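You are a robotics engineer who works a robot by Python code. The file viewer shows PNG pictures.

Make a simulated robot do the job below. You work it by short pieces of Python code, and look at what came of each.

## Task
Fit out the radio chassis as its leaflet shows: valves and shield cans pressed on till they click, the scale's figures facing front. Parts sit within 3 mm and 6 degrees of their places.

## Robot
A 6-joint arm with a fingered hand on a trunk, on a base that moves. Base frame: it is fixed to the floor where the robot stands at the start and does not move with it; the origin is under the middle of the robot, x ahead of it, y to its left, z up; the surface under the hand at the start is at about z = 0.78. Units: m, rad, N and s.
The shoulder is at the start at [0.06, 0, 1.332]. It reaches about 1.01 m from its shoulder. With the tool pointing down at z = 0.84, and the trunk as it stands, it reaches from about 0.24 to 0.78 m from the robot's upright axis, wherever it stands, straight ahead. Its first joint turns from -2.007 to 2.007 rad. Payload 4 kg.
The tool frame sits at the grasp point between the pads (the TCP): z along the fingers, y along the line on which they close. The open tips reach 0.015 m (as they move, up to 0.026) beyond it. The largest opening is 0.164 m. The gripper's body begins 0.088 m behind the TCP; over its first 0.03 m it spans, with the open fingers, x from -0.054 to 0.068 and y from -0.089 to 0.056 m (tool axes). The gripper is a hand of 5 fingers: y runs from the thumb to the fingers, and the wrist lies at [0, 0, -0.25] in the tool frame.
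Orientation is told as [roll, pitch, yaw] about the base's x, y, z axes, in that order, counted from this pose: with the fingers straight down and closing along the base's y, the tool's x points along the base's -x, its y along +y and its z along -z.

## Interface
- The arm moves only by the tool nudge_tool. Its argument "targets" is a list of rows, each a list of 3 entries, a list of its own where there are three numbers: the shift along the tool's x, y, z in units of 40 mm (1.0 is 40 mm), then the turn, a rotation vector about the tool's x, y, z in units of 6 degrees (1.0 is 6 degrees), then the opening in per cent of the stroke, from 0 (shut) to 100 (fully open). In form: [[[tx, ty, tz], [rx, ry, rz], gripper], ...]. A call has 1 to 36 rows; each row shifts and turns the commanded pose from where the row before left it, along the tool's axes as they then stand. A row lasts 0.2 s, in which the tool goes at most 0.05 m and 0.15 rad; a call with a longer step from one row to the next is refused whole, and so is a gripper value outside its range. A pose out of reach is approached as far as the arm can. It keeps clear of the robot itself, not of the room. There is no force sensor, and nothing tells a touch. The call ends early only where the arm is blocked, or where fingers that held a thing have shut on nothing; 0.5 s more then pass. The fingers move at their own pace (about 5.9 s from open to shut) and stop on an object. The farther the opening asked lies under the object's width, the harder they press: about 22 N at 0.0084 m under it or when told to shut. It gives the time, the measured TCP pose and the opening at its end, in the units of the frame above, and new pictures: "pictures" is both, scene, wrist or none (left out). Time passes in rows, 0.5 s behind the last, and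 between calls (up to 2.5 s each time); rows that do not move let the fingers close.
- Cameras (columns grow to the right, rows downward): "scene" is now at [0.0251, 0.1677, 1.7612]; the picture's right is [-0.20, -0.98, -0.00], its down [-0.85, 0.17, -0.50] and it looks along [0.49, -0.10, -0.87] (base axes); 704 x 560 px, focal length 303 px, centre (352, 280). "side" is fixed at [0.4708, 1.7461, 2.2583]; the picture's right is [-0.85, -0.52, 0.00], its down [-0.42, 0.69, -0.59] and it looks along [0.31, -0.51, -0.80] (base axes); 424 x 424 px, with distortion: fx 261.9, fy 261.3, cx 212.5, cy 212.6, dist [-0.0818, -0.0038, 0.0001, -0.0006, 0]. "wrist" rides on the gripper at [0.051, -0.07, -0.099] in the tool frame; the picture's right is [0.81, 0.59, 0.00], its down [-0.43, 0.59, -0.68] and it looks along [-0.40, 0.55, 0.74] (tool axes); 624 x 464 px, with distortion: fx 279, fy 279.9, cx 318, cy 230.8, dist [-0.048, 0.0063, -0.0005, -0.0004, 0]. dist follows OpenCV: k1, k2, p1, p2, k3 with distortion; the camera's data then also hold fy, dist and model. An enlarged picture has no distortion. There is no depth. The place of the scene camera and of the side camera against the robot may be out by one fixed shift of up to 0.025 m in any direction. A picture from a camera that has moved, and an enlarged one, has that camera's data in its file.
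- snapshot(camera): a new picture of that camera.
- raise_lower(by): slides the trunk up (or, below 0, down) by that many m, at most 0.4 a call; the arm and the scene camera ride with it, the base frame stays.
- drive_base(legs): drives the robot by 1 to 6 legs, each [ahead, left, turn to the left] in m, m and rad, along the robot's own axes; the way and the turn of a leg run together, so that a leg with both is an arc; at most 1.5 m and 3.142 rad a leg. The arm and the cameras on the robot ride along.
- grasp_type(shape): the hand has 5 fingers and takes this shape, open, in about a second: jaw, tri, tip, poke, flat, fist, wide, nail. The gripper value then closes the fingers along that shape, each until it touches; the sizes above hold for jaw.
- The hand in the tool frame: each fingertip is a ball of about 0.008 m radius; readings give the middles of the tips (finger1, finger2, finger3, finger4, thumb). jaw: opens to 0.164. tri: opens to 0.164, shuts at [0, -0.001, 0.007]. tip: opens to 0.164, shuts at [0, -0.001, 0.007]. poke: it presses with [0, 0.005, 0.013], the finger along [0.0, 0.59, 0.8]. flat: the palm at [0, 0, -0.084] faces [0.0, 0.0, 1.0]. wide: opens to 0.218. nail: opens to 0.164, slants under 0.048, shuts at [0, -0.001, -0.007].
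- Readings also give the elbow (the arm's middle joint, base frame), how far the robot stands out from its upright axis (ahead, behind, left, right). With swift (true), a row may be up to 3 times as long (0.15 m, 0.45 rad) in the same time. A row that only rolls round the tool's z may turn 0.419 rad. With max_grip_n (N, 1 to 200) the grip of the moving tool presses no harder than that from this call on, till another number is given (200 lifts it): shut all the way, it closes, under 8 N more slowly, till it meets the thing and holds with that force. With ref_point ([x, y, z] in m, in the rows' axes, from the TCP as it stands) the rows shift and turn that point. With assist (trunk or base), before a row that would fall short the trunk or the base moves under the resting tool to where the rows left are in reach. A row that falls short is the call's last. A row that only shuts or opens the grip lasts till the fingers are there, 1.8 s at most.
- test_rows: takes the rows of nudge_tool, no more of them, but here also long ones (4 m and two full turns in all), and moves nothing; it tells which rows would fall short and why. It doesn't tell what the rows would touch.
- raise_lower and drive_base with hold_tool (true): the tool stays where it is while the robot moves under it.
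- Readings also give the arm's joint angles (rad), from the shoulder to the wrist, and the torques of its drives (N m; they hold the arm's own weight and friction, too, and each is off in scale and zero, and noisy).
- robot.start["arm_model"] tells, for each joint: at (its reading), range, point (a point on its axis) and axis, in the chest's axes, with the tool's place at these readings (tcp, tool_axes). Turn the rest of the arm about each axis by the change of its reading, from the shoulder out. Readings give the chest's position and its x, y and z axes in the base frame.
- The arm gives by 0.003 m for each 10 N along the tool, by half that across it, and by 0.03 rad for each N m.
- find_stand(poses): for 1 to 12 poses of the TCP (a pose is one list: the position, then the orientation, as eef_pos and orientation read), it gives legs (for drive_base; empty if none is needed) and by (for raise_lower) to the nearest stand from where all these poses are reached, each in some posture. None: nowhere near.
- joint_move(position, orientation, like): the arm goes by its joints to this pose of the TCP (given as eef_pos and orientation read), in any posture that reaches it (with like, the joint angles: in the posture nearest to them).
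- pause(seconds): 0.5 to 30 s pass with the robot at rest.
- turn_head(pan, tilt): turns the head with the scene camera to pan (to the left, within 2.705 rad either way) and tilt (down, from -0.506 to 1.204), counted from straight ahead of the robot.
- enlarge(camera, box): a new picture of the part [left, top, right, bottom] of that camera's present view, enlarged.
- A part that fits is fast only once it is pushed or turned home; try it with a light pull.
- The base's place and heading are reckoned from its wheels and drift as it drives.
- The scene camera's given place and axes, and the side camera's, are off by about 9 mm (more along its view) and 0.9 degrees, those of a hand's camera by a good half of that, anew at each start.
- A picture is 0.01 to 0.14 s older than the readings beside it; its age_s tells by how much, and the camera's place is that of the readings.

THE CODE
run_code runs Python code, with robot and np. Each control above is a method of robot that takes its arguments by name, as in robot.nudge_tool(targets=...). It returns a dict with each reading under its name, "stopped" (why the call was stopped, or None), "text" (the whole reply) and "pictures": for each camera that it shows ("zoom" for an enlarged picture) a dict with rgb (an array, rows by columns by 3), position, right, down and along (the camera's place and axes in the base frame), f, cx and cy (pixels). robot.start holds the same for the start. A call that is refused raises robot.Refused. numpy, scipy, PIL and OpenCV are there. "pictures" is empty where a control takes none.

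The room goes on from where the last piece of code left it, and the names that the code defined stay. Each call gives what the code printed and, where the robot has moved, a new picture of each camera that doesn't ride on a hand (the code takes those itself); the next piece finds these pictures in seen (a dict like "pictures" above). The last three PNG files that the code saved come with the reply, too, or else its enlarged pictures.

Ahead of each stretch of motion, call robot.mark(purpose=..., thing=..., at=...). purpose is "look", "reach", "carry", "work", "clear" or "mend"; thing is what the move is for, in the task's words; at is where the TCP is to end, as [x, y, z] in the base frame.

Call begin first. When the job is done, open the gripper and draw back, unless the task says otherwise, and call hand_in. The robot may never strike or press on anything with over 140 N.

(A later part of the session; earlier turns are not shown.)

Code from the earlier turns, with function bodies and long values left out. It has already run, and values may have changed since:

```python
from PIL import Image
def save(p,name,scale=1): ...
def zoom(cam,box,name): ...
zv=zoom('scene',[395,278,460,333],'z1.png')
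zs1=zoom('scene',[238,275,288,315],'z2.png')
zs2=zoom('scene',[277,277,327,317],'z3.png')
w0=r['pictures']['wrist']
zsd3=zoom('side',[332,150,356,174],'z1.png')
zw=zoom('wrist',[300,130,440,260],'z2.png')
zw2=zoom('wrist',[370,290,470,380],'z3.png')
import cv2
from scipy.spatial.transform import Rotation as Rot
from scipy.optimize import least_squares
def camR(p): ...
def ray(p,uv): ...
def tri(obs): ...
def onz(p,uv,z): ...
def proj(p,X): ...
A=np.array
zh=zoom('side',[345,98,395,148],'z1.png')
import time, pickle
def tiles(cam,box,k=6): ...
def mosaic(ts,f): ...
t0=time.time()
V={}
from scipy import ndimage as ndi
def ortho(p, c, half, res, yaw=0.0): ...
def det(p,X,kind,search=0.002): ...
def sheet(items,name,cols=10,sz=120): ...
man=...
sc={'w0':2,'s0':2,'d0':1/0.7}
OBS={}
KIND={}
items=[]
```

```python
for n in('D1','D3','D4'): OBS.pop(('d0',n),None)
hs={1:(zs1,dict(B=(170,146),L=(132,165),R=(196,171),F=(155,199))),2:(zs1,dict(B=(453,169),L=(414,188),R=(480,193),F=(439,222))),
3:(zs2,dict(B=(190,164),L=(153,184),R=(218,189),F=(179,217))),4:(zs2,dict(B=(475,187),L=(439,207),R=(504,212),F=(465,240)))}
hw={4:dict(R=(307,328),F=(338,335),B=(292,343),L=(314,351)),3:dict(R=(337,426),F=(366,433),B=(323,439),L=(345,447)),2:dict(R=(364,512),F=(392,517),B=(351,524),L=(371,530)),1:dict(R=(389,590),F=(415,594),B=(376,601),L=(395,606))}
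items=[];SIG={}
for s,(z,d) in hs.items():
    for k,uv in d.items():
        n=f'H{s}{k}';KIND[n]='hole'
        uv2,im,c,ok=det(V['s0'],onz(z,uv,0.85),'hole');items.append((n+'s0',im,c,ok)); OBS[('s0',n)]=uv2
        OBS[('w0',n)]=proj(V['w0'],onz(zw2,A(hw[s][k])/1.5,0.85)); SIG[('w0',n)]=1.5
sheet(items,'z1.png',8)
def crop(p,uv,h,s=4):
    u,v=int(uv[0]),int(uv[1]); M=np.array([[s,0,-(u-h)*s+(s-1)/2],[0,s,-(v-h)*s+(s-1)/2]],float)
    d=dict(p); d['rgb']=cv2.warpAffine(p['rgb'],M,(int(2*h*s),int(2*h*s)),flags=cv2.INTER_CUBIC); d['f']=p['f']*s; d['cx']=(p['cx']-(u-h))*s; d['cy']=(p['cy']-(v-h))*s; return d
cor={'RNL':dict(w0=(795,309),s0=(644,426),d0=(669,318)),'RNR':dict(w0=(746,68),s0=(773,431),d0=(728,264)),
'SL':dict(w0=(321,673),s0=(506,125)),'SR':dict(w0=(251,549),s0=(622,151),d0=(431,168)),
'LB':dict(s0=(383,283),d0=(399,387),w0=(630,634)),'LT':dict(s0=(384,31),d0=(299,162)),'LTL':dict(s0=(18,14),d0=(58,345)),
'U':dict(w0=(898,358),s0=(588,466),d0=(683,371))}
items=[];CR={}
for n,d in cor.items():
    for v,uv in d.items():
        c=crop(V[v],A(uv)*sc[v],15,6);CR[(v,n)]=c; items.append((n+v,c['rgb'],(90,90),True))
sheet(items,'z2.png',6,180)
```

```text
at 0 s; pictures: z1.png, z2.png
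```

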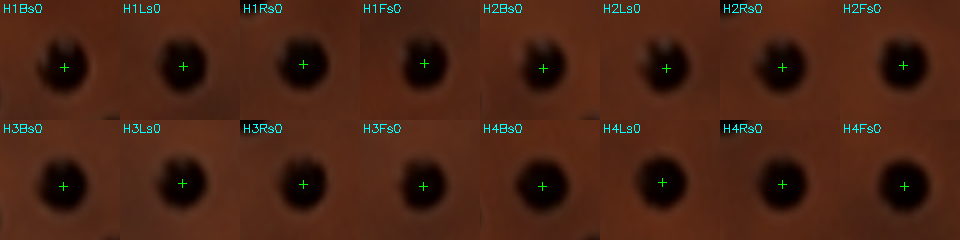

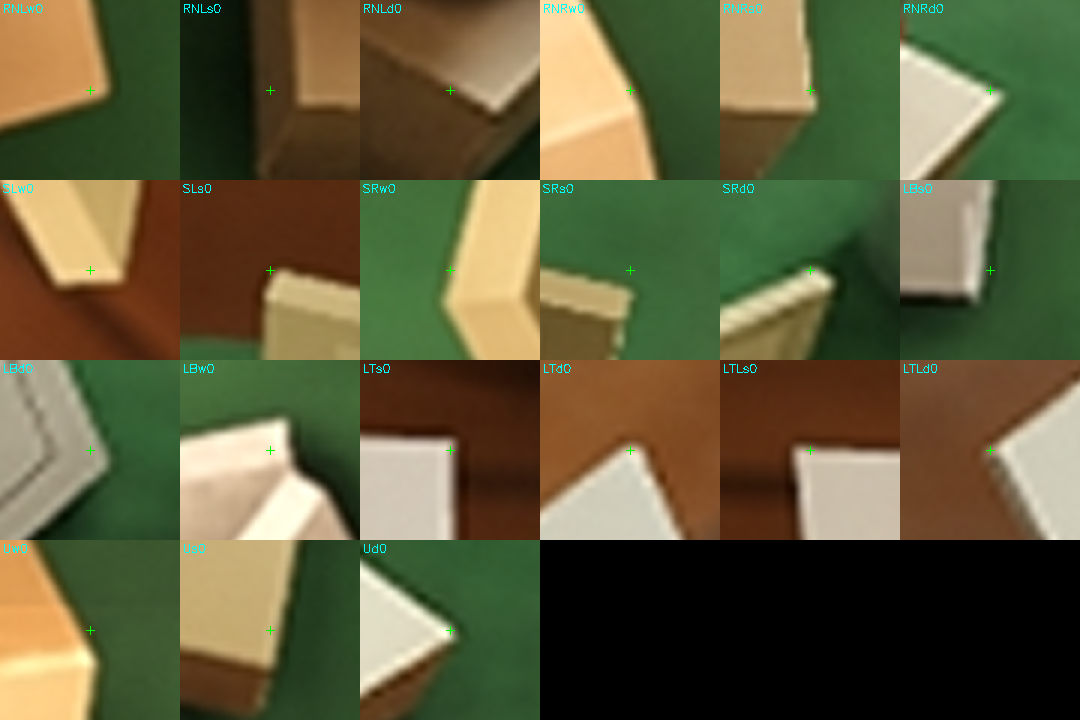

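```python
pk={('w0','RNL'):(110,96),('s0','RNL'):(298,106),('d0','RNL'):(497,114),('w0','RNR'):(639,105),('s0','RNR'):(816,111),('d0','RNR'):(1005,98),
('w0','SL'):(56,287),('s0','SL'):(276,268),('w0','SR'):(442,302),('s0','SR'):(634,291),('d0','SR'):(815,265),
('s0','LT'):(455,439),('d0','LT'):(636,442),('s0','LTL'):(793,448),('d0','LTL'):(995,448),('w0','U'):(98,661),('s0','U'):(274,668),('d0','U'):(459,635)}
for (v,n),uv in pk.items():
    OBS[(v,n)]=proj(V[v],sum(ray(CR[(v,n)],(uv[0]%180,uv[1]%180))));KIND[n]='man';SIG[(v,n)]=1.0
R0=np.diag([-1.,1,-1])
def Rtool(o): return Rot.from_euler('xyz',o).as_matrix()@R0
CAL={'w':np.zeros(6),'s':np.zeros(6),'d':np.zeros(6)};VN={};PT={}
def corr(p,cal,vn=np.zeros(6)):
    R=camR(p); pos=A(p['position'])+R@cal[:3]+vn[:3]; R=Rot.from_rotvec(vn[3:]).as_matrix()@R@Rot.from_rotvec(cal[3:]).as_matrix()
    d=dict(p); d.update(position=pos,right=R[:,0],down=R[:,1],along=R[:,2]); return d
def C(v): return corr(V[v],CAL[v[0]],VN.get(v,np.zeros(6)))
EXTRA=[]
def BA(verbose=True):
    vs=sorted({v for v,n in OBS}); ns=sorted({n for v,n in OBS if sum(1 for a,b in OBS if b==n)>=2})
    for n in ns:
        if n not in PT: PT[n]=tri([(C(v),uv) for (v,m),uv in OBS.items() if m==n])[0]
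    x0=np.r_[CAL['w'],CAL['s'],CAL['d'],np.concatenate([VN.get(v,np.zeros(6)) for v in vs]),np.concatenate([PT[n] for n in ns])]
    idx={n:i for i,n in enumerate(ns)}
    per={v:[(idx[n],uv,SIG.get((v,n),0.7),n) for (a,n),uv in OBS.items() if a==v and n in idx] for v in vs}
    per={v:(A([a[0] for a in l]),A([a[1] for a in l]),A([a[2] for a in l]),[a[3] for a in l]) for v,l in per.items() if l}
    groups=[[idx[n] for n in ns if n[0]=='H'],[idx[n] for n in ns if n[0]=='D'],[idx[n] for n in ns if n[0] in 'XU'],[idx[n] for n in ns if n[0]=='R'],[idx[n] for n in ns if n in('C1','C2')],[idx[n] for n in ns if n in('LT','LTL')]]
    def unpack(x):
        cal={'w':x[:6],'s':x[6:12],'d':x[12:18]}; vn={v:x[18+6*i:24+6*i] for i,v in enumerate(vs)}; return cal,vn,x[18+6*len(vs):].reshape(-1,3)
    def fun(x):
        cal,vn,P=unpack(x); r=[]
        for v,(ii,uv,sg,_) in per.items():
            e=(np.atleast_2d(proj(corr(V[v],cal[v[0]],vn[v]),P[ii]))-uv)/sg[:,None]
            r.append((e/(1+(e/3)**2)**0.25).ravel())
        r+= [cal['w']/([0.004]*3+[0.007]*3),cal['s']/([0.015]*3+[0.012]*3),cal['d']/([0.015]*3+[0.012]*3)]
        for v in vs: r.append(vn[v]/({'w':[0.0005]*3+[0.0015]*3,'s':[0.0007]*3+[0.0015]*3,'d':[0.0002]*3+[0.0001]*3}[v[0]]))
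        for g in groups:
            if len(g)>1: r.append((P[g,2]-P[g,2].mean())/0.0002)
        for e in EXTRA: r.append(e(cal,vn,P,idx))
        return np.concatenate(r)
    s=least_squares(fun,x0,x_scale=0.001); cal,vn,P=unpack(s.x)
    CAL.update(cal);VN.update(vn);PT.update({n:P[i] for n,i in idx.items()})
    sd=np.sqrt(np.diag(np.linalg.inv(s.jac.T@s.jac)))
    if verbose:
        for k,i in zip('wsd',(0,6,12)): print(k,CAL[k],'+-',sd[i:i+6])
        for v,(ii,uv,sg,nm) in per.items():
            e=np.linalg.norm(np.atleast_2d(proj(C(v),P[ii]))-uv,axis=1); print(v,len(e),'rms %.2f'%np.sqrt((e**2).mean()),'max %.1f'%e.max(),nm[e.argmax()],VN[v])
    return {n:sd[18+6*len(vs):].reshape(-1,3)[i] for n,i in idx.items()}
sd=BA()
items=[]
for n in list(PT):
    if n[0]=='H':
        uv,im,c,ok=det(C('d0'),PT[n],'hole',0.003);items.append((n,im,c,ok))
        if ok: OBS[('d0',n)]=uv
sheet(items,'z1.png',8)
sd=BA()
for n in PT: print(n,PT[n],sd[n])
```

```text
w [ 0.0002  0.0001 -0.0015  0.0117 -0.0019 -0.0044] +- [0.0039 0.0039 0.0038 0.0022 0.0039 0.0037]
s [-0.0052  0.0019  0.0094  0.0001  0.004  -0.0051] +- [0.0054 0.0052 0.0057 0.0039 0.0037 0.0042]
d [-0.0074  0.005   0.0047  0.0019 -0.0069  0.0035] +- [0.0113 0.0079 0.0122 0.002  0.0037 0.004 ]
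d0 11 rms 0.28 max 0.5 LT [ 0.  0. -0.  0. -0.  0.]
s0 32 rms 0.17 max 0.4 SR [ 0.      0.     -0.     -0.0001  0.      0.    ]
w0 29 rms 0.44 max 1.2 H1B [-0.     -0.      0.     -0.0006  0.0002  0.0001]
w [ 0.0002  0.0001 -0.0016  0.0121 -0.0015 -0.0046] +- [0.0039 0.0039 0.0038 0.0021 0.0037 0.0037]
s [-0.0057  0.0021  0.0095  0.      0.0046 -0.0056] +- [0.0053 0.0051 0.0055 0.0038 0.0034 0.0041]
d [-0.0083  0.0055  0.0056  0.0019 -0.0062  0.003 ] +- [0.0109 0.0078 0.012  0.0019 0.0031 0.0039]
d0 27 rms 0.21 max 0.4 LTL [ 0.  0. -0.  0. -0.  0.]
s0 32 rms 0.18 max 0.4 SR [ 0.      0.     -0.     -0.0001  0.      0.    ]
w0 29 rms 0.45 max 1.2 H1B [-0.     -0.      0.     -0.0006  0.0002  0.0001]
C1 [ 0.4796 -0.0361  0.8865] [0.0041 0.0041 0.0045]
C2 [ 0.6771 -0.2516  0.8865] [0.0046 0.0042 0.0045]
D1 [0.5532 0.4215 0.8228] [0.0051 0.0057 0.0047]
D2 [0.5335 0.354  0.8228] [0.0049 0.0053 0.0047]
D3 [0.5135 0.2866 0.8228] [0.0047 0.0051 0.0047]
D4 [0.4939 0.2192 0.8228] [0.0045 0.0048 0.0047]
H1B [0.5871 0.4114 0.8373] [0.0051 0.0056 0.0047]
H1F [0.5733 0.4154 0.8373] [0.0051 0.0056 0.0047]
H1L [0.5836 0.4208 0.8373] [0.0051 0.0057 0.0047]
H1R [0.5792 0.4055 0.8373] [0.0051 0.0056 0.0047]
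H2B [0.5674 0.3439 0.8372] [0.0049 0.0053 0.0047]
H2F [0.5535 0.3481 0.8372] [0.0049 0.0053 0.0047]
H2L [0.5639 0.3533 0.8372] [0.0049 0.0054 0.0047]
H2R [0.5595 0.338  0.8372] [0.0049 0.0053 0.0047]
H3B [0.5477 0.2767 0.8372] [0.0047 0.005  0.0047]
H3F [0.5338 0.2807 0.8372] [0.0047 0.005  0.0047]
H3L [0.5441 0.2862 0.8372] [0.0048 0.0051 0.0047]
H3R [0.5397 0.2706 0.8372] [0.0047 0.005  0.0047]
H4B [0.5279 0.2094 0.8373] [0.0046 0.0048 0.0047]
H4F [0.514  0.2134 0.8372] [0.0046 0.0048 0.0047]
H4L [0.5245 0.2187 0.8372] [0.0046 0.0048 0.0047]
H4R [0.5199 0.2033 0.8373] [0.0045 0.0048 0.0047]
LT [0.8    0.1311 0.9998] [0.0052 0.0049 0.0043]
LTL [0.9056 0.5403 0.9998] [0.0063 0.0066 0.0043]
RNL [ 0.3505 -0.0792  0.7992] [0.004  0.0039 0.0048]
RNR [ 0.3168 -0.2158  0.7992] [0.0039 0.0038 0.0048]
SL [ 0.7616 -0.0065  0.848 ] [0.005  0.0045 0.0047]
SR [ 0.6905 -0.1396  0.8478] [0.0046 0.0042 0.0047]
U [ 0.3181 -0.005   0.7934] [0.0041 0.0041 0.0048]
X1 [ 0.5139 -0.2519  0.7934] [0.0041 0.0039 0.0048]
X2 [ 0.491  -0.2415  0.7934] [0.0041 0.0039 0.0048]
X3 [ 0.5502 -0.1266  0.7934] [0.0043 0.004  0.0048]
at 0 s; pictures: z1.png
```

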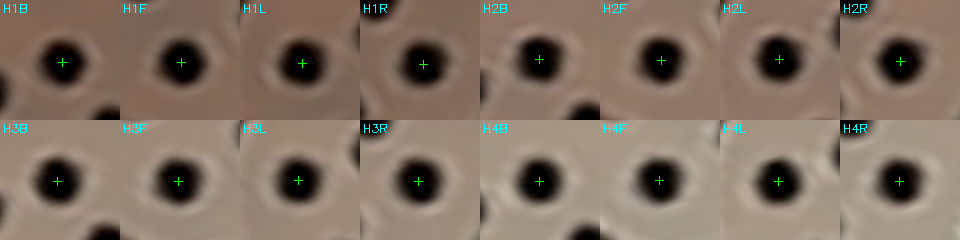

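```python
def cz(z,v): return corr(z,CAL[v[0]],VN.get(v,np.zeros(6)))
capobs={'red':((515,346),(606,305),(684,234)),'green':((241,136),(407,622),(336,248)),'black':((522,94),(318,492),(516,36)),'yellow':((270,308),(684,602),(582,312))}
def caps():
    return {k:tri([(cz(zv,'s0'),a),(cz(zw,'w0'),A(b)/1.5),(cz(zsd3,'d0'),A(c)/2)]) for k,(a,b,c) in capobs.items()}
cp=caps();print(cp)
def vcam(p,X,half,n=600,up=A([0,0,1.])):
    # virtual upright camera looking at X, half = half-size in m at X
    o=A(p['position']);a=A(X)-o;D=np.linalg.norm(a);a/=D;r=np.cross(a,up);r/=np.linalg.norm(r);d=np.cross(a,r)
    hw,hh=(half,half) if np.isscalar(half) else half
    f=n/2*D/hh;W=int(n*hw/hh)
    vv,uu=np.mgrid[0:n,0:W]+0.5
    P=o+a+np.multiply.outer((uu.ravel()-W/2)/f,r)+np.multiply.outer((vv.ravel()-n/2)/f,d)
    uv=proj(p,P)-0.5
    im=cv2.remap(p['rgb'],uv[:,0].reshape(n,W).astype('f'),uv[:,1].reshape(n,W).astype('f'),cv2.INTER_CUBIC)
    return dict(rgb=im,position=o,right=r,down=d,along=a,f=f,cx=W/2,cy=n/2)
def circ(c,r,n=72,R=np.eye(3)):
    t=np.linspace(0,2*np.pi,n,endpoint=False); return A(c)+r*np.c_[np.cos(t),np.sin(t),0*t]@R.T
def dots(q,P,col=(0,255,255),rad=1):
    for u in np.atleast_2d(proj(q,P)): cv2.circle(q['rgb'],(int((u[0]-.5)*16),int((u[1]-.5)*16)),int(rad*12),col,-1,cv2.LINE_AA,4)
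def row(qs,name): Image.fromarray(np.hstack([q['rgb'] for q in qs])).save(name)
for i,v in enumerate(('d0','s0','w0')):
    qs=[]
    for k in cp:
        c=cp[k][0]; q=vcam(C(v),[c[0],c[1],0.855],(0.027,0.06),640)
        for h in np.arange(0,0.125,0.01):
            dots(q,[A([c[0],c[1],0.7992+h])+q['right']*s for s in np.arange(-0.025,0.026,0.005)],(0,255,255) if round(h*100)%5 else (255,0,255))
        qs.append(q)
    row(qs,f'z{i+1}.png')
```

```text
{'red': (array([ 0.3507, -0.1933,  0.8742]), [0.0008, 0.001, 0.0011]), 'green': (array([ 0.4382, -0.1318,  0.8747]), [0.0009, 0.0008, 0.0015]), 'black': (array([ 0.4191, -0.2104,  0.9084]), [0.0005, 0.0006, 0.0007]), 'yellow': (array([ 0.3701, -0.1157,  0.8937]), [0.0004, 0.0006, 0.0006])}
at 0 s; pictures: z1.png, z2.png, z3.png
```

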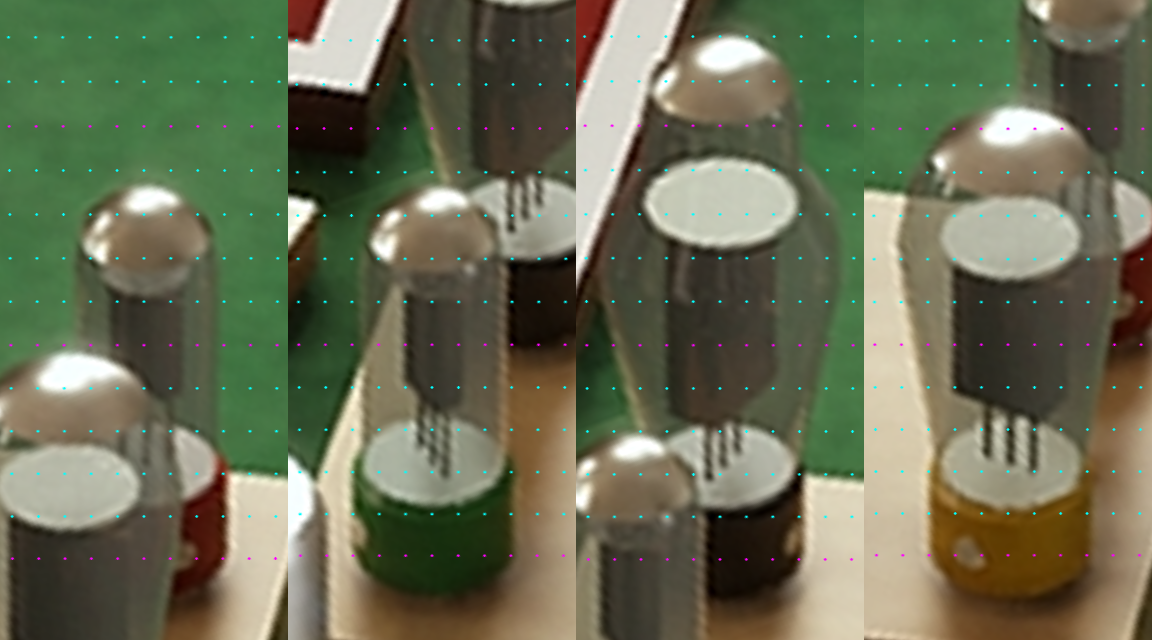

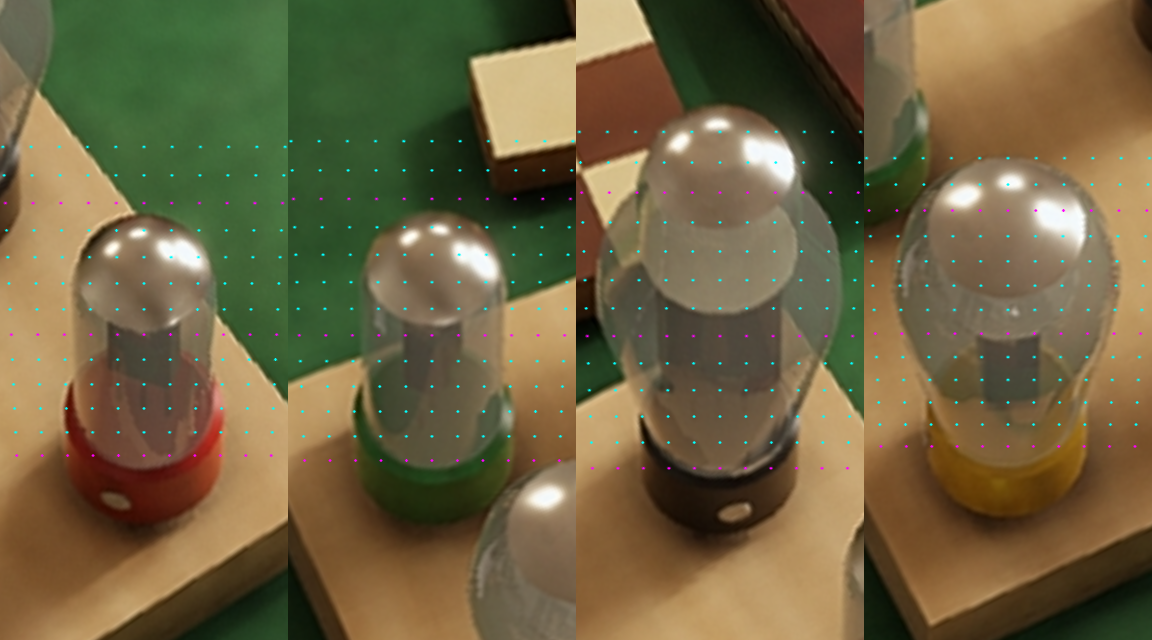

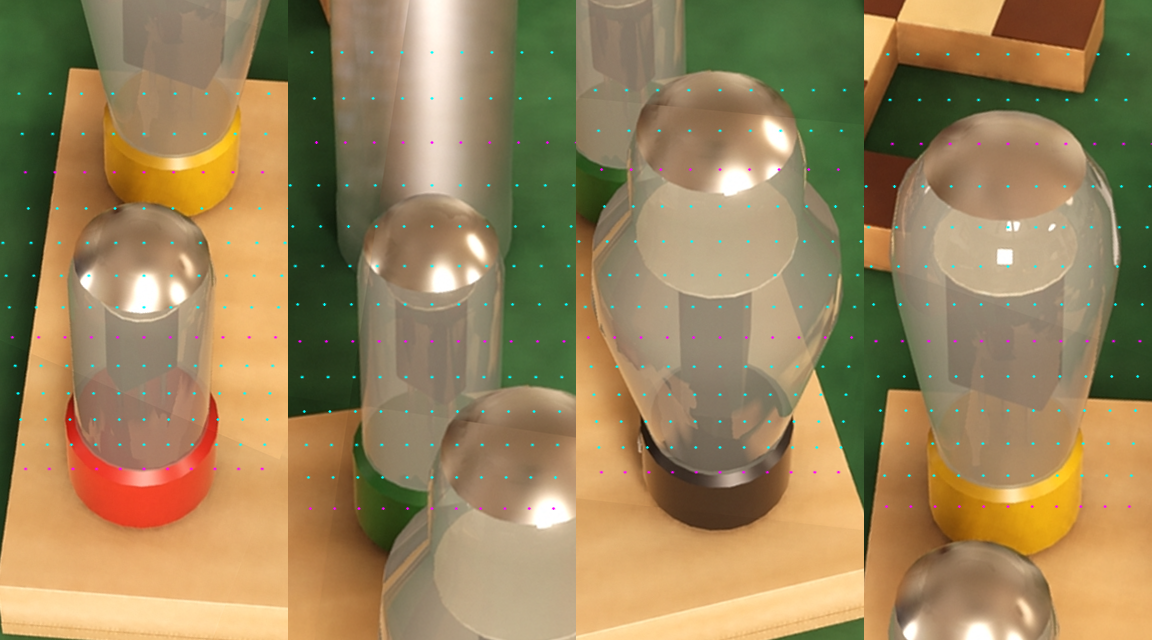

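```python
def dotdir(q,uv,c,r=0.0153):
    o,d=ray(q,uv); a=d[:2]@d[:2]; e=o[:2]-A(c)[:2]; b=e@d[:2]; t=(-b-np.sqrt(max(0,b*b-a*(e@e-r*r))))/a; X=o+t*d
    return np.degrees(np.arctan2(X[1]-c[1],X[0]-c[0])),X[2]
for k,v,uv in (('red','s0',(115,501)),('black','s0',(735-576,512)),('black','d0',(793-576,540)),('yellow','d0',(969-864,553)),('green','d0',(359-288,533))):
    c=cp[k][0]; print(k,v,dotdir(vcam(C(v),[c[0],c[1],0.855],(0.027,0.06),640),uv,c))
CMD={'p':A(robot.start['eef_pos'],float),'R':Rtool([0,0,0]),'g':100.}
LOG=[]
def Ryaw(deg): return Rtool([0,0,np.radians(deg)])
def mkrows(poses):
    p,R=CMD['p'],CMD['R'];rows=[]
    for p2,R2,g in poses:
        rows.append([(R.T@(p2-p)/0.04).tolist(),(Rot.from_matrix(R.T@R2).as_rotvec()/np.radians(6)).tolist(),float(g)]);p,R=p2,R2
    return rows
def report(r):
    global last
    last=r;LOG.append(({k:np.copy(v) for k,v in CMD.items()},{k:v for k,v in r.items() if k!='pictures'}))
    print('t',r['time'],'stopped',r['stopped'],'pos',r['eef_pos'],'ori',np.round(np.degrees(r['orientation']),2),'w',r['grip_width'])
    print('  err mm',(A(r['eef_pos'])-CMD['p'])*1000,'rot err deg',np.degrees(Rot.from_matrix(Rtool(r['orientation'])@CMD['R'].T).as_rotvec()))
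    print('  q',r['joint angles'],'tau',r['joint torques'],'chest',r['chest position'])
def run(poses):
    r=robot.nudge_tool(targets=mkrows(poses)); CMD.update(p=A(poses[-1][0],float),R=poses[-1][1],g=poses[-1][2]); report(r)
    if r['stopped']: print(r['text'])
    return r
def plan(pts,dyaw=0.,g=None,n=None,R1=None,blend=0.03,vmax=0.04,yawspan=(0,1),gstart=0.):
    # rounded polyline through pts, smooth speed; yaw change in degrees about the base's z
    P=[CMD['p']]+[A(p,float) for p in pts];Q=[P[0]]
    for a,b,c in zip(P[:-2],P[1:-1],P[2:]):
        la,lc=np.linalg.norm(a-b),np.linalg.norm(c-b);s=b+(a-b)*min(blend/la,0.5);e=b+(c-b)*min(blend*1.5/lc,0.5)
        Q+=[(1-t)**2*s+2*t*(1-t)*b+t*t*e for t in np.linspace(0,1,12)]
    Q=A(Q+[P[-1]]);S=np.r_[0,np.cumsum(np.linalg.norm(np.diff(Q,axis=0),axis=1))];L=S[-1]
    Rz=lambda a:Rot.from_rotvec([0,0,np.radians(a)]).as_matrix()
    ex=np.zeros(3) if R1 is None else Rot.from_matrix(R1@(Rz(dyaw)@CMD['R']).T).as_rotvec()
    def gen(n):
        t=(np.arange(n)+.5)/n;w=np.minimum(1,np.minimum(t,1-t)/min(0.5,max(0.12,2.5/n)));s=np.cumsum(w)/w.sum()
        out=[]
        for i,u in enumerate(s):
            y=np.clip(((i+1)/n-yawspan[0])/(yawspan[1]-yawspan[0]),0,1) if yawspan!=(0,1) else u
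            out.append((A([np.interp(u*L,S,Q[:,k]) for k in range(3)]),Rot.from_rotvec(ex*y).as_matrix()@Rz(dyaw*y)@CMD['R'],CMD['g'] if g is None or u<gstart else g))
        return out
    m=n or 2
    while True:
        o=gen(m);rw=mkrows(o)
        if max(np.linalg.norm(r[0]) for r in rw)*0.04<=vmax and max(np.linalg.norm(r[1]) for r in rw)*np.radians(6)<=0.148: return o
        m+=1
pc=lambda w:100*w/0.164
hover=A([cp['red'][0][0],cp['red'][0][1],0.955])
ps=plan([hover+[0,0,0.035],hover],-98,g=pc(0.044),n=20)
print(len(ps),robot.test_rows(targets=mkrows(ps))['text'])
robot.mark(purpose='reach',thing='red valve',at=[hover[0],hover[1],0.865])
r=run(ps); print(r['fingertips'])
w=robot.snapshot(camera='wrist')['pictures']['wrist'];save(w,'z1.png',1.5)
for rr,ww in((robot.start,w0),(r,w)):
    Rt=Rtool(rr['orientation']);print(Rt.T@(A(ww['position'])-rr['eef_pos']),(Rt.T@camR(ww)).T.ravel())
```

```text
red s0 (np.float64(109.75282730605419), np.float64(0.8076812852565612))
black s0 (np.float64(146.43539160494961), np.float64(0.8083724833264088))
black d0 (np.float64(152.80167909962896), np.float64(0.8086159541140407))
yellow d0 (np.float64(57.947200506358875), np.float64(0.8101214684958638))
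green d0 (np.float64(24.27008174038395), np.float64(0.8097087818528705))
20 every row is in reach
fingertips at the last pose, as now bent (base frame): [[0.334, -0.106, 0.948], [0.429, -0.151, 0.948], [0.414, -0.256, 0.948], [0.31, -0.274, 0.948], [0.26, -0.181, 0.948]]
t 5.0 stopped None pos [0.3493, -0.1933, 0.9542] ori [ -0.17  -0.23 -97.8 ] w 0.0449
  err mm [-1.4467  0.0303 -0.8   ] rot err deg [-0.2034  0.2018  0.1958]
  q [0.59, 0.621, 0.0, 2.342, -0.023, 0.178, -0.433] tau [-0.68, -11.42, -0.69, -2.0, 0.06, 0.04, 0.38] chest [0.0016, 0.0003, 1.3325]
[[0.0274, -0.0098, 0.006], [0.0168, 0.0237, 0.0063], [-0.0177, 0.0241, 0.0067], [-0.0284, -0.0089, 0.0061], [0.0005, -0.0306, 0.0061]]
[ 0.0504 -0.0694 -0.0977] [ 0.8087  0.5883  0.0005 -0.4323  0.5948 -0.6777 -0.399   0.5478  0.7353]
[ 0.0507 -0.0711 -0.0977] [ 0.8095  0.5871 -0.0013 -0.4325  0.5949 -0.6775 -0.3969  0.549   0.7356]
at 5 s; pictures: scene, side, z1.png
```

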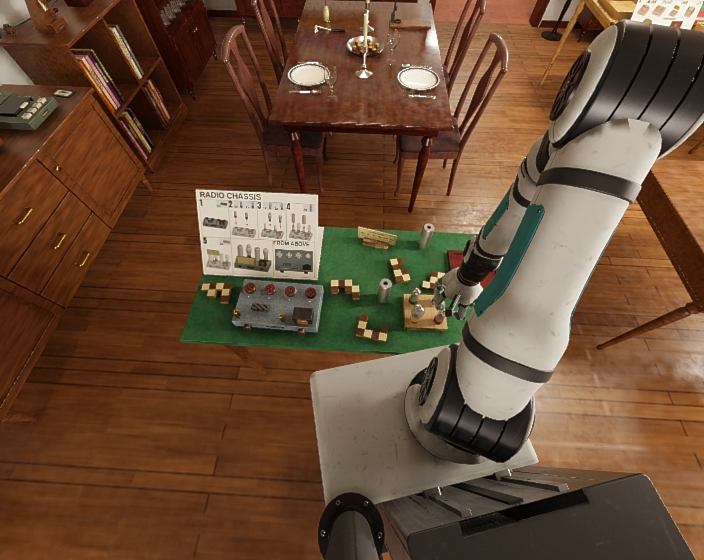

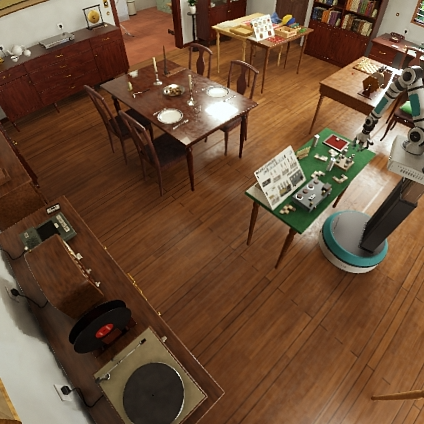

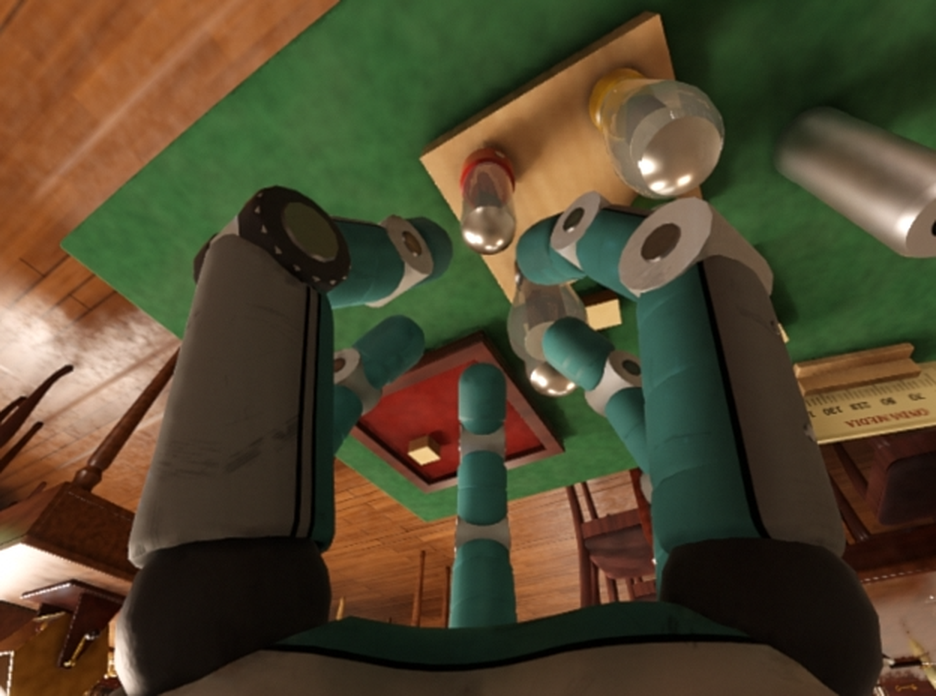

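```python
RD={'w0':robot.start}
V['w1']=mosaic(tiles('wrist',[200,0,624,340]),1674);RD['w1']=last
V['s1']=mosaic(tiles('scene',[380,230,510,350]),1818)
V['d1']=mosaic(tiles('side',[320,105,395,185],k=9),2400)
save(V['w1'],'z1.png',0.42);save(V['s1'],'z2.png',1.3);save(V['d1'],'z3.png',1.3)
```

```text
at 5 s; pictures: z1.png, z2.png, z3.png
```

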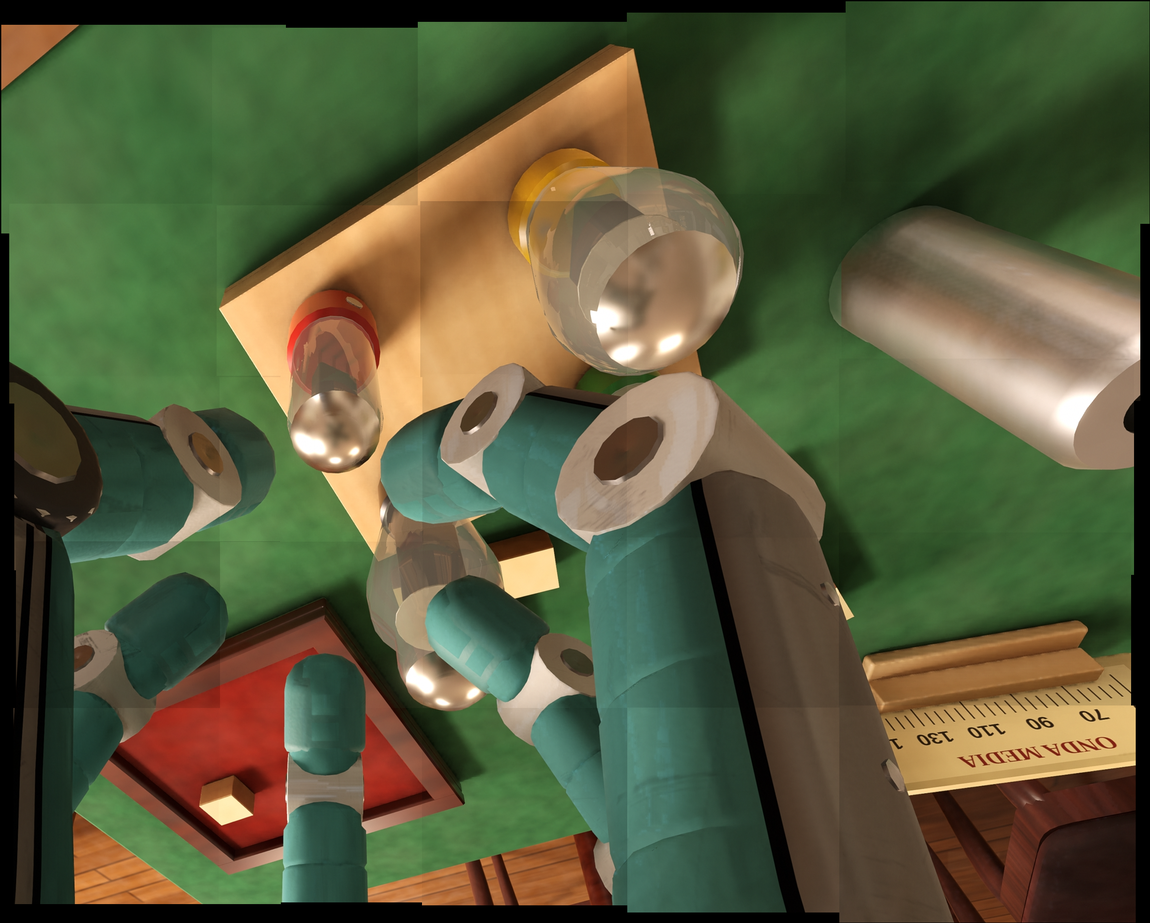

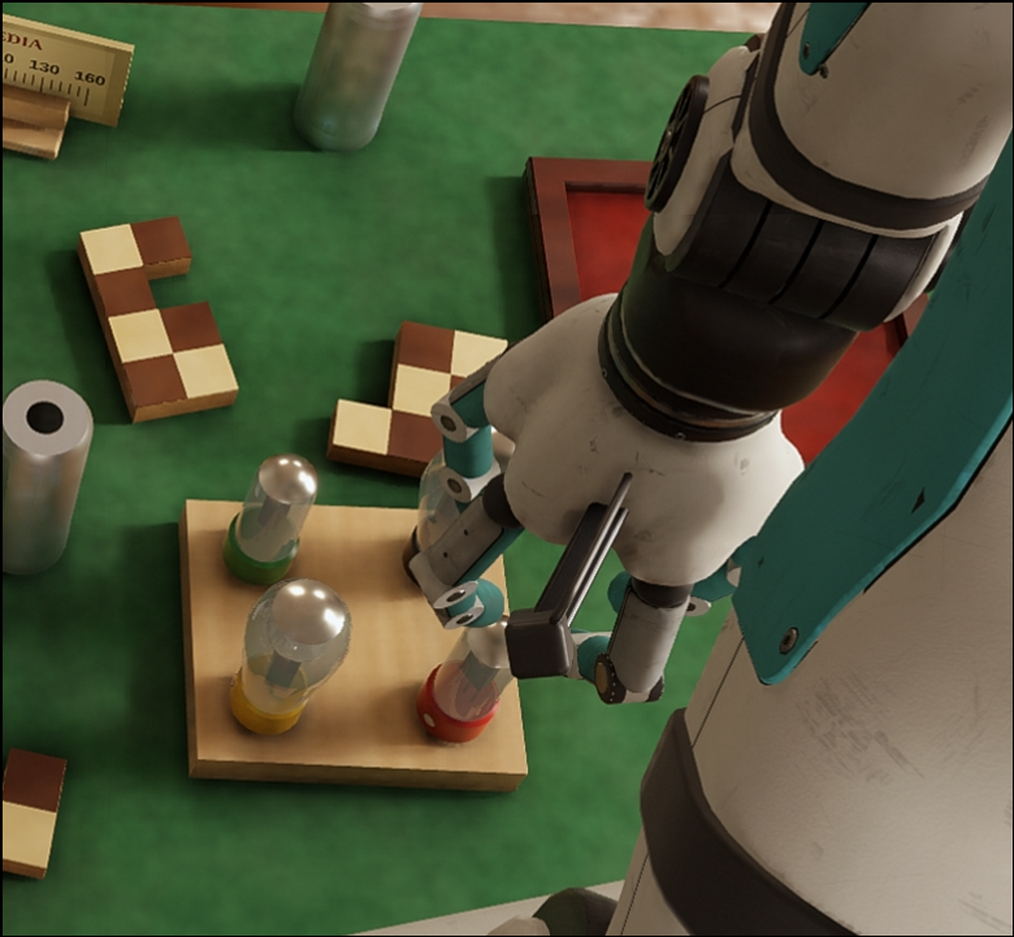

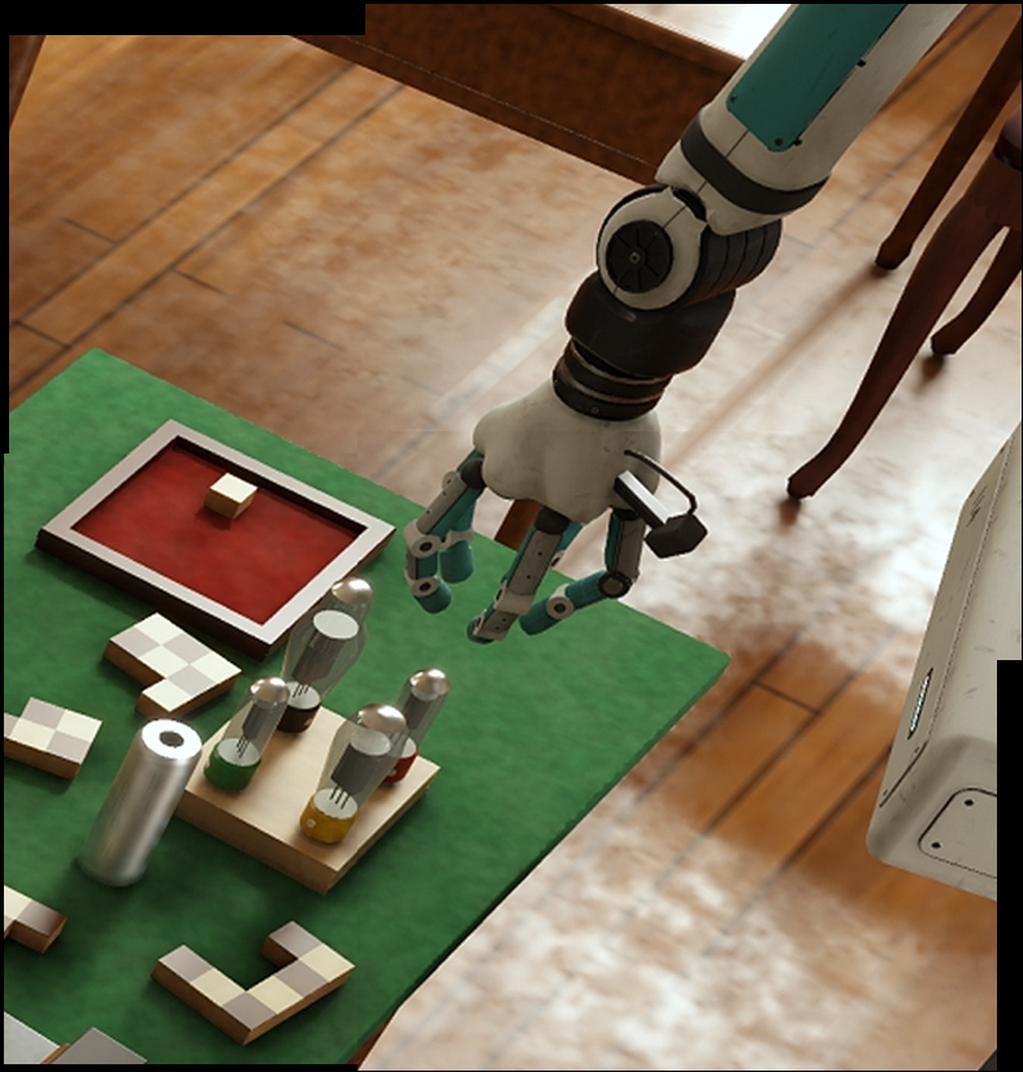

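```python
sc['w1']=1/0.42
cor={'RNL':dict(w1=(633,49)),'RNR':dict(w1=(220,308)),'XA':dict(w1=(558,587),w0=(469,294),s0=(698,305),d0=(574,229)),
'Q':dict(w1=(254,811),s0=(874,238),d0=(603,117)),'T':dict(w1=(464,803),s0=(775,196),d0=(513,139))}
items=[];CR={}
for n,d in cor.items():
    for v,uv in d.items():
        c=crop(V[v],A(uv)*sc[v],15,6);CR[(v,n)]=c; items.append((n+v,c['rgb'],(90,90),True))
sheet(items,'z1.png',6,180)
Rt=Rtool(last['orientation'])
q=crop(C('w1'),A((330,570))/0.42,520,1)
def sph(q,c,r,col=(255,255,0)):
    a=A(c)-q['position'];D=np.linalg.norm(a);a/=D;e=np.cross(a,[0.3,0.2,1]);e/=np.linalg.norm(e)
    dots(q,circ(A(c)-a*r*r/D,r*np.sqrt(1-(r/D)**2),40,np.c_[e,np.cross(a,e),a]),col)
FA=np.radians([-18,54,126,198,270])
for a in FA: sph(q,A(last['eef_pos'])+Rt@[0.0297*np.cos(a),0.0297*np.sin(a),0.0065],0.008)
save(q,'z2.png')
```

```text
at 5 s; pictures: z1.png, z2.png
```

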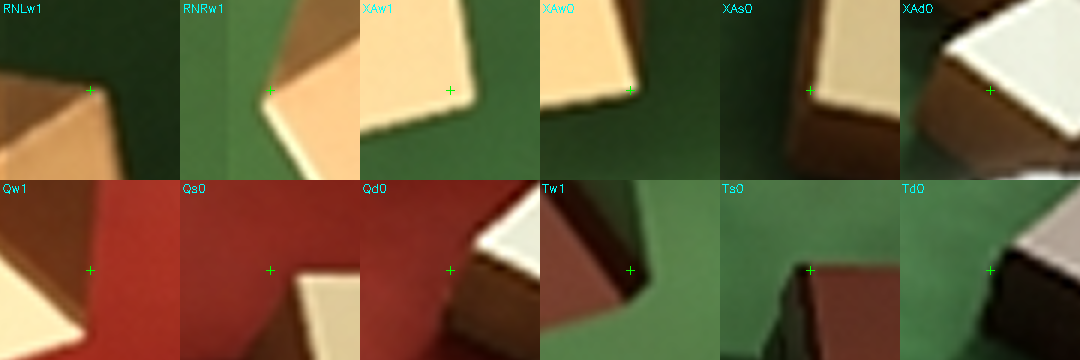

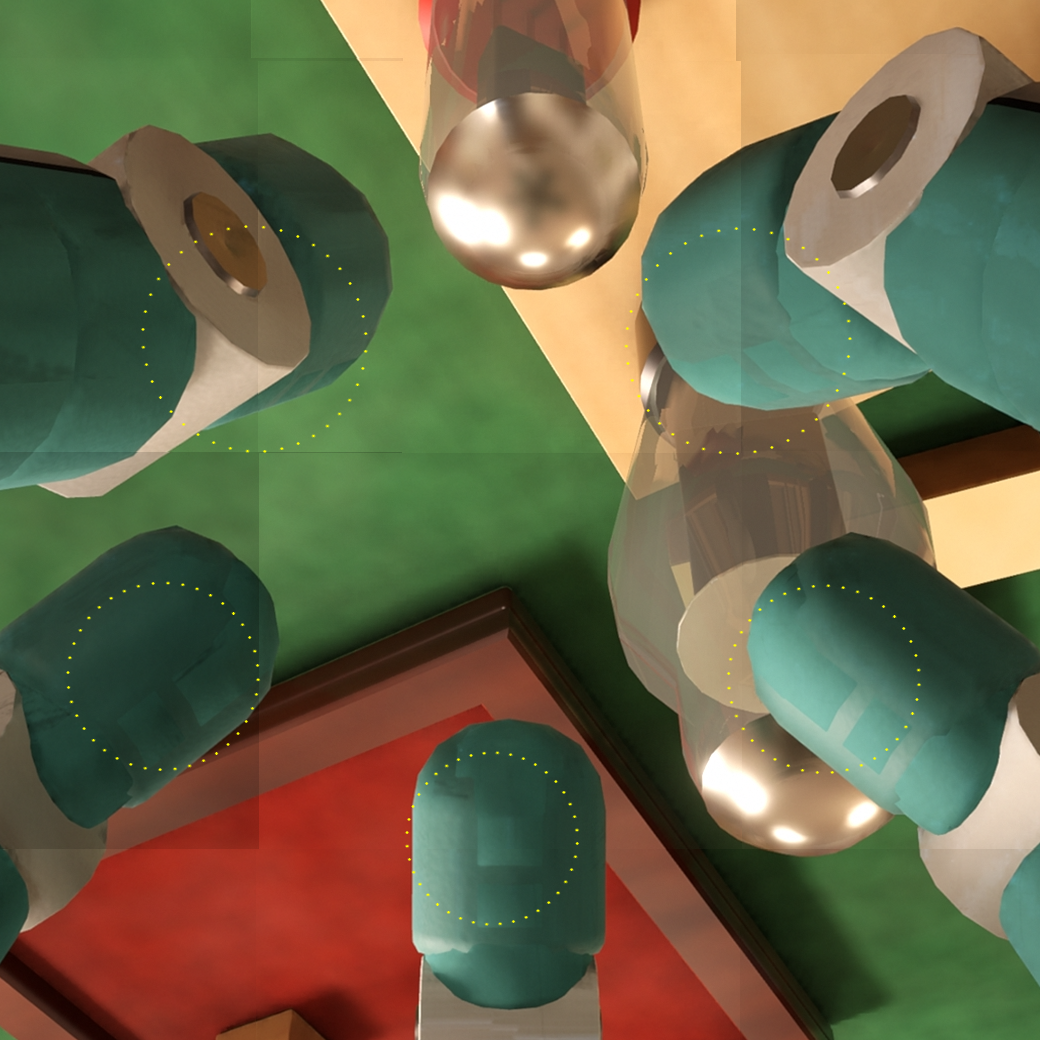

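```python
pk={('w1','RNL'):(107,88),('w1','RNR'):(259,104),('w1','XA'):(478,102),('w0','XA'):(639,92),('s0','XA'):(812,102),('d0','XA'):(1076,141),
('w1','Q'):(89,336),('s0','Q'):(296,273),('d0','Q'):(472,243),('w1','T'):(627,304),('s0','T'):(808,264),('d0','T'):(1012,246)}
for (v,n),uv in pk.items():
    OBS[(v,n)]=proj(V[v],sum(ray(CR[(v,n)],(uv[0]%180,uv[1]%180))));KIND[n]='man';SIG[(v,n)]=1.0
MP=A([0.0508,-0.0700,-0.0986]);a=np.radians(36);e=np.arccos(0.7355)
MR=np.c_[[np.cos(a),np.sin(a),0],[-np.sin(a)*np.cos(e),np.cos(a)*np.cos(e),-np.sin(e)],[-np.sin(a)*np.sin(e),np.cos(a)*np.sin(e),np.cos(e)]]
print(MR.T)
RAW={}
def setpose(p,pos,R): d=dict(p); d.update(position=A(pos),right=R[:,0],down=R[:,1],along=R[:,2]); return d
def fuse(v):
    if v not in RAW: RAW[v]=(A(V[v]['position']),camR(V[v]))
    p1,R1=RAW[v];r=RD[v];Rt=Rtool(r['orientation']);R=Rot.from_matrix([R1,Rt@MR]).mean().as_matrix();p2=A(r['eef_pos'])+R@MR.T@MP
    V[v]=setpose(V[v],(p1+p2)/2,R)
fuse('w0');fuse('w1');zw=setpose(zw,V['w0']['position'],camR(V['w0']))
def CT(v,cal=None): return corr(setpose(V[v],MP,MR),CAL['w'] if cal is None else cal)   # camera in the tool frame
def toolpose(v):
    c=corr(V[v],np.zeros(6),VN.get(v,np.zeros(6)));R=camR(c)@MR.T;return c['position']-R@MP,R
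u0=A([int(330/0.42)-520,int(570/0.42)-520])
tipuv=A([(765,283),(848,635),(510,812),(180,627),(272,262)])+u0
tipP=A([[0.0297*np.cos(a),0.0297*np.sin(a),0.0065] for a in FA])
EXTRA[:]=[lambda cal,vn,P,idx:((proj(CT('w1',cal['w']),tipP)-tipuv)/[10,20]).ravel()]
sd=BA()
for n in('RNL','RNR','D1','D4','H1B','X1','C1'):print(n,PT[n],sd[n])
cp=caps();print(cp)
print('red via w1',tri([(C('w1'),A((335,431))/0.42),(cz(zw,'w0'),A((606,305))/1.5)]))
tp,tR=toolpose('w1');print(tp)
def tt(X): x=tR.T@(X-tp);return x,np.hypot(*x[:2]),np.degrees(np.arctan2(x[1],x[0]))
for a,b in(((479,411),(462,618)),((628,449),(457,597))):
    X,e=tri([(C('w1'),A(a)/0.42),(C('s1'),A(b)/1.3)]);print(tt(X),e)
for a,b in(((205,453),(560,607)),((25,432),(619,585))):
    X,e=tri([(C('w1'),A(a)/0.42),(C('d1'),A(b)/1.3)]);print(tt(X),e)
```

```text
[[ 0.809   0.5878  0.    ]
 [-0.4323  0.595  -0.6775]
 [-0.3982  0.5481  0.7355]]
w [-0.0014  0.0026 -0.0003  0.0109 -0.0038 -0.0089] +- [0.0006 0.0008 0.0013 0.0018 0.0028 0.0034]
s [-0.0005  0.0011  0.0155  0.0022  0.0026 -0.0076] +- [0.0033 0.0035 0.0042 0.0034 0.0031 0.0036]
d [ 0.0054 -0.0025  0.0173  0.0011 -0.0089  0.0011] +- [0.0086 0.0053 0.0095 0.0018 0.0029 0.0034]
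d0 30 rms 0.50 max 1.9 XA [ 0. -0. -0.  0. -0.  0.]
s0 35 rms 0.54 max 2.0 XA [ 0.     -0.     -0.     -0.0001 -0.      0.0001]
w0 30 rms 0.89 max 3.4 XA [-0.0002 -0.0001  0.0004  0.0002  0.0007  0.0004]
w1 5 rms 39.60 max 88.5 XA [ 0.0002  0.0001 -0.0003 -0.0002  0.0008  0.0001]
RNL [ 0.353  -0.0822  0.8039] [0.0009 0.001  0.0016]
RNR [ 0.32   -0.2168  0.8038] [0.0007 0.0006 0.0015]
D1 [0.5528 0.4151 0.8275] [0.0027 0.0032 0.0017]
D4 [0.4945 0.2144 0.8275] [0.0019 0.0023 0.0017]
H1B [0.5864 0.4052 0.842 ] [0.0027 0.0031 0.0017]
X1 [ 0.5157 -0.2521  0.7986] [0.0009 0.0008 0.0016]
C1 [ 0.4807 -0.0385  0.8908] [0.0011 0.0012 0.0015]
{'red': (array([ 0.3536, -0.1947,  0.8785]), [0.0008, 0.0011, 0.0012]), 'green': (array([ 0.44  , -0.1334,  0.8791]), [0.0009, 0.0009, 0.0016]), 'black': (array([ 0.4213, -0.2113,  0.9125]), [0.0005, 0.0008, 0.001]), 'yellow': (array([ 0.3725, -0.1177,  0.8978]), [0.0005, 0.0007, 0.0008])}
red via w1 (array([ 0.3528, -0.194 ,  0.8769]), [0.0001, 0.0001])
[ 0.3489 -0.1931  0.9534]
(array([ 0.0411, -0.0216, -0.0086]), np.float64(0.04642840406485726), np.float64(-27.729520463717428)) [0.0004, 0.0004]
(array([ 0.053 , -0.0284, -0.0429]), np.float64(0.06018157637629362), np.float64(-28.19330174406876)) [0.0003, 0.0003]
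(array([ 0.0097, -0.041 , -0.0171]), np.float64(0.04210498961420965), np.float64(-76.70567846658994)) [0.001, 0.001]
(array([ 0.0149, -0.0626, -0.0496]), np.float64(0.06434459352954101), np.float64(-76.64948396117772)) [0.0003, 0.0003]
at 5 s; pictures: none, as the robot has not moved
```

```python
OBS[('w1','XB')]=OBS.pop(('w1','XA'));SIG[('w1','XB')]=1
OBS[('d0','XB')]=proj(V['d0'],sum(ray(CR[('d0','XA')],(941%180,49))));SIG[('d0','XB')]=1
for v,uv in(('w0',A((426,301))*2),('s0',A((701,289))*2)):
    g=V[v]['rgb'][:,:,0].astype('f');c=np.array([[uv]],'f');cv2.cornerSubPix(g,c,(6,6),(-1,-1),(3,50,0.01));print(uv,c)
    OBS[(v,'XB')]=c[0,0]+0.5;SIG[(v,'XB')]=1.5
KIND['XB']='man'
sd=BA()
for n in('RNL','RNR','D1','D4','H1B','X1','C1'):print(n,PT[n],sd[n])
cp=caps();print(cp)
def axisR(tx,ty): return Rot.from_rotvec([-ty,tx,0]).as_matrix()   # axis leans by tx toward +x, ty toward +y
def arc(cam,c,R,r,h,span,n=25,mid=0):
    o=R.T@(A(cam['position'])-c);a0=np.arctan2(o[1],o[0]);t=a0+np.radians(mid+np.linspace(-span,span,n))
    f=lambda t:c+np.c_[r*np.cos(t),r*np.sin(t),h+0*t]@R.T
    return f(t),f(t+0.01)
def sil(cam,c,R,r,h0,h1,n=8):
    o=R.T@(A(cam['position'])-c);a0=np.arctan2(o[1],o[0]);da=np.arccos(r/np.hypot(*o[:2]))
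    t=np.r_[[a0+da]*n,[a0-da]*n];h=np.tile(np.linspace(h0,h1,n),2)
    f=lambda h:c+np.c_[r*np.cos(t),r*np.sin(t),h]@R.T
    return f(h),f(h+0.0002)
def findedges(cam,P,P2,rng):
    u=proj(cam,P);t=proj(cam,P2)-u;t/=np.linalg.norm(t,axis=1)[:,None];nn=np.c_[t[:,1],-t[:,0]]
    px=rng*cam['f']/np.linalg.norm(P.mean(0)-cam['position']);px=max(px,2.0)
    s=np.arange(-px-2,px+2.01,0.5);prof=0
    for k in(-1.5,0,1.5):
        G=u[:,None]+nn[:,None]*s[None,:,None]+k*t[:,None]-0.5
        prof=prof+cv2.remap(cam['rgb'],G[...,0].astype('f'),G[...,1].astype('f'),cv2.INTER_LINEAR).astype('f')/3
    g=np.linalg.norm(ndi.gaussian_filter1d(prof,2,axis=1,order=1),axis=2)
    j=(g*np.exp(-0.5*(s/px)**2)*(abs(s)<=px)).argmax(1)
    return u+nn*s[j][:,None],nn,g[np.arange(len(j)),j]
def edgefit(cams,model,x0,prior,rngs=(0.0015,0.001,0.0006,0.0005),minstr=1.0):
    x=A(x0,float);x0=A(x0,float)
    for rng in rngs:
        E=[findedges(c,*model(c,x),rng) for c in cams]
        def fun(y):
            r=[]
            for c,(e,nn,g) in zip(cams,E):
                P=model(c,y)[0];sg=np.hypot(0.5,0.00012*c['f']/np.linalg.norm(P.mean(0)-c['position']))
                d=((proj(c,P)-e)*nn).sum(1)/sg*(g>minstr); r.append(np.sign(d)*np.sqrt(2*np.log1p(d*d/2)))
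            return np.r_[np.concatenate(r),(y-x0)/prior]
        s=least_squares(fun,x,x_scale=0.001);x=s.x
    return x,np.sqrt(np.diag(np.linalg.inv(s.jac.T@s.jac))),E
def cat(l): return np.vstack([a for a,b in l]),np.vstack([b for a,b in l])
def showfit(cams,model,x,X,half,name,n=640):
    qs=[]
    for c in cams:
        q=vcam(c,X,half,n);dots(q,model(c,x)[0],(0,255,255),1);qs.append(q)
    row(qs,name)
zr=PT['RNL'][2]
def m_red(cam,x):
    c=A([x[0],x[1],zr]);R=np.eye(3)
    return cat([arc(cam,c,R,x[2],x[3],65),sil(cam,c,R,x[2],0.004,0.018),arc(cam,c,R,x[4],x[5],70),arc(cam,c,R,x[6],x[7],80),sil(cam,c,R,x[8],0.04,0.065)])
cams=[C(v) for v in('w0','w1','s0')]
x,s_,E=edgefit(cams,m_red,[*cp['red'][0][:2],0.015,0.001,0.0135,0.022,0.012,0.073,0.013],A([0.003]*2+[0.001,0.002]*3+[0.001]))
print(x*1000,s_*1000);xred=x
showfit(cams,m_red,x,[x[0],x[1],zr+0.04],(0.025,0.042),'z1.png')
```

```text
[852 602] [[[851.3148 602.0789]]]
[1402  578] [[[1400.9047  576.614 ]]]
w [-0.002   0.0027 -0.001   0.0121 -0.0019 -0.005 ] +- [0.0006 0.0008 0.0013 0.0018 0.0028 0.0033]
s [-0.004  -0.0008  0.0129  0.0007  0.0046 -0.0056] +- [0.0032 0.0034 0.0042 0.0033 0.0031 0.0036]
d [-0.0051  0.0004  0.0137  0.0023 -0.0064  0.0031] +- [0.0085 0.0053 0.0094 0.0017 0.0028 0.0034]
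d0 31 rms 0.28 max 1.0 XA [ 0. -0. -0.  0. -0.  0.]
s0 36 rms 0.20 max 0.4 XA [ 0.      0.     -0.     -0.0001  0.      0.    ]
w0 31 rms 0.45 max 1.2 H1B [ 0.     -0.0001 -0.0001 -0.0007  0.     -0.0005]
w1 5 rms 0.10 max 0.1 RNL [-0.0001  0.0001  0.0001  0.0002  0.      0.0006]
RNL [ 0.3535 -0.0807  0.8024] [0.0009 0.001  0.0016]
RNR [ 0.3199 -0.2165  0.8024] [0.0007 0.0006 0.0015]
D1 [0.5553 0.4177 0.8258] [0.0027 0.0031 0.0017]
D4 [0.4963 0.2164 0.8258] [0.0019 0.0022 0.0017]
H1B [0.589  0.4077 0.8402] [0.0027 0.0031 0.0016]
X1 [ 0.5161 -0.2525  0.7966] [0.0008 0.0007 0.0016]
C1 [ 0.4819 -0.0377  0.8894] [0.0011 0.0012 0.0014]
{'red': (array([ 0.3536, -0.1942,  0.8771]), [0.0008, 0.001, 0.0011]), 'green': (array([ 0.4407, -0.133 ,  0.8776]), [0.0009, 0.0008, 0.0015]), 'black': (array([ 0.4216, -0.2112,  0.9112]), [0.0005, 0.0006, 0.0008]), 'yellow': (array([ 0.3729, -0.1169,  0.8965]), [0.0004, 0.0006, 0.0006])}
[ 353.2347 -193.8545   15.2471    1.7489   13.5182   22.0831   12.1361   75.0288   13.3401] [0.0159 0.0157 0.0284 0.1051 0.0532 0.1562 0.0429 0.116  0.0269]
at 5 s; pictures: z1.png
```

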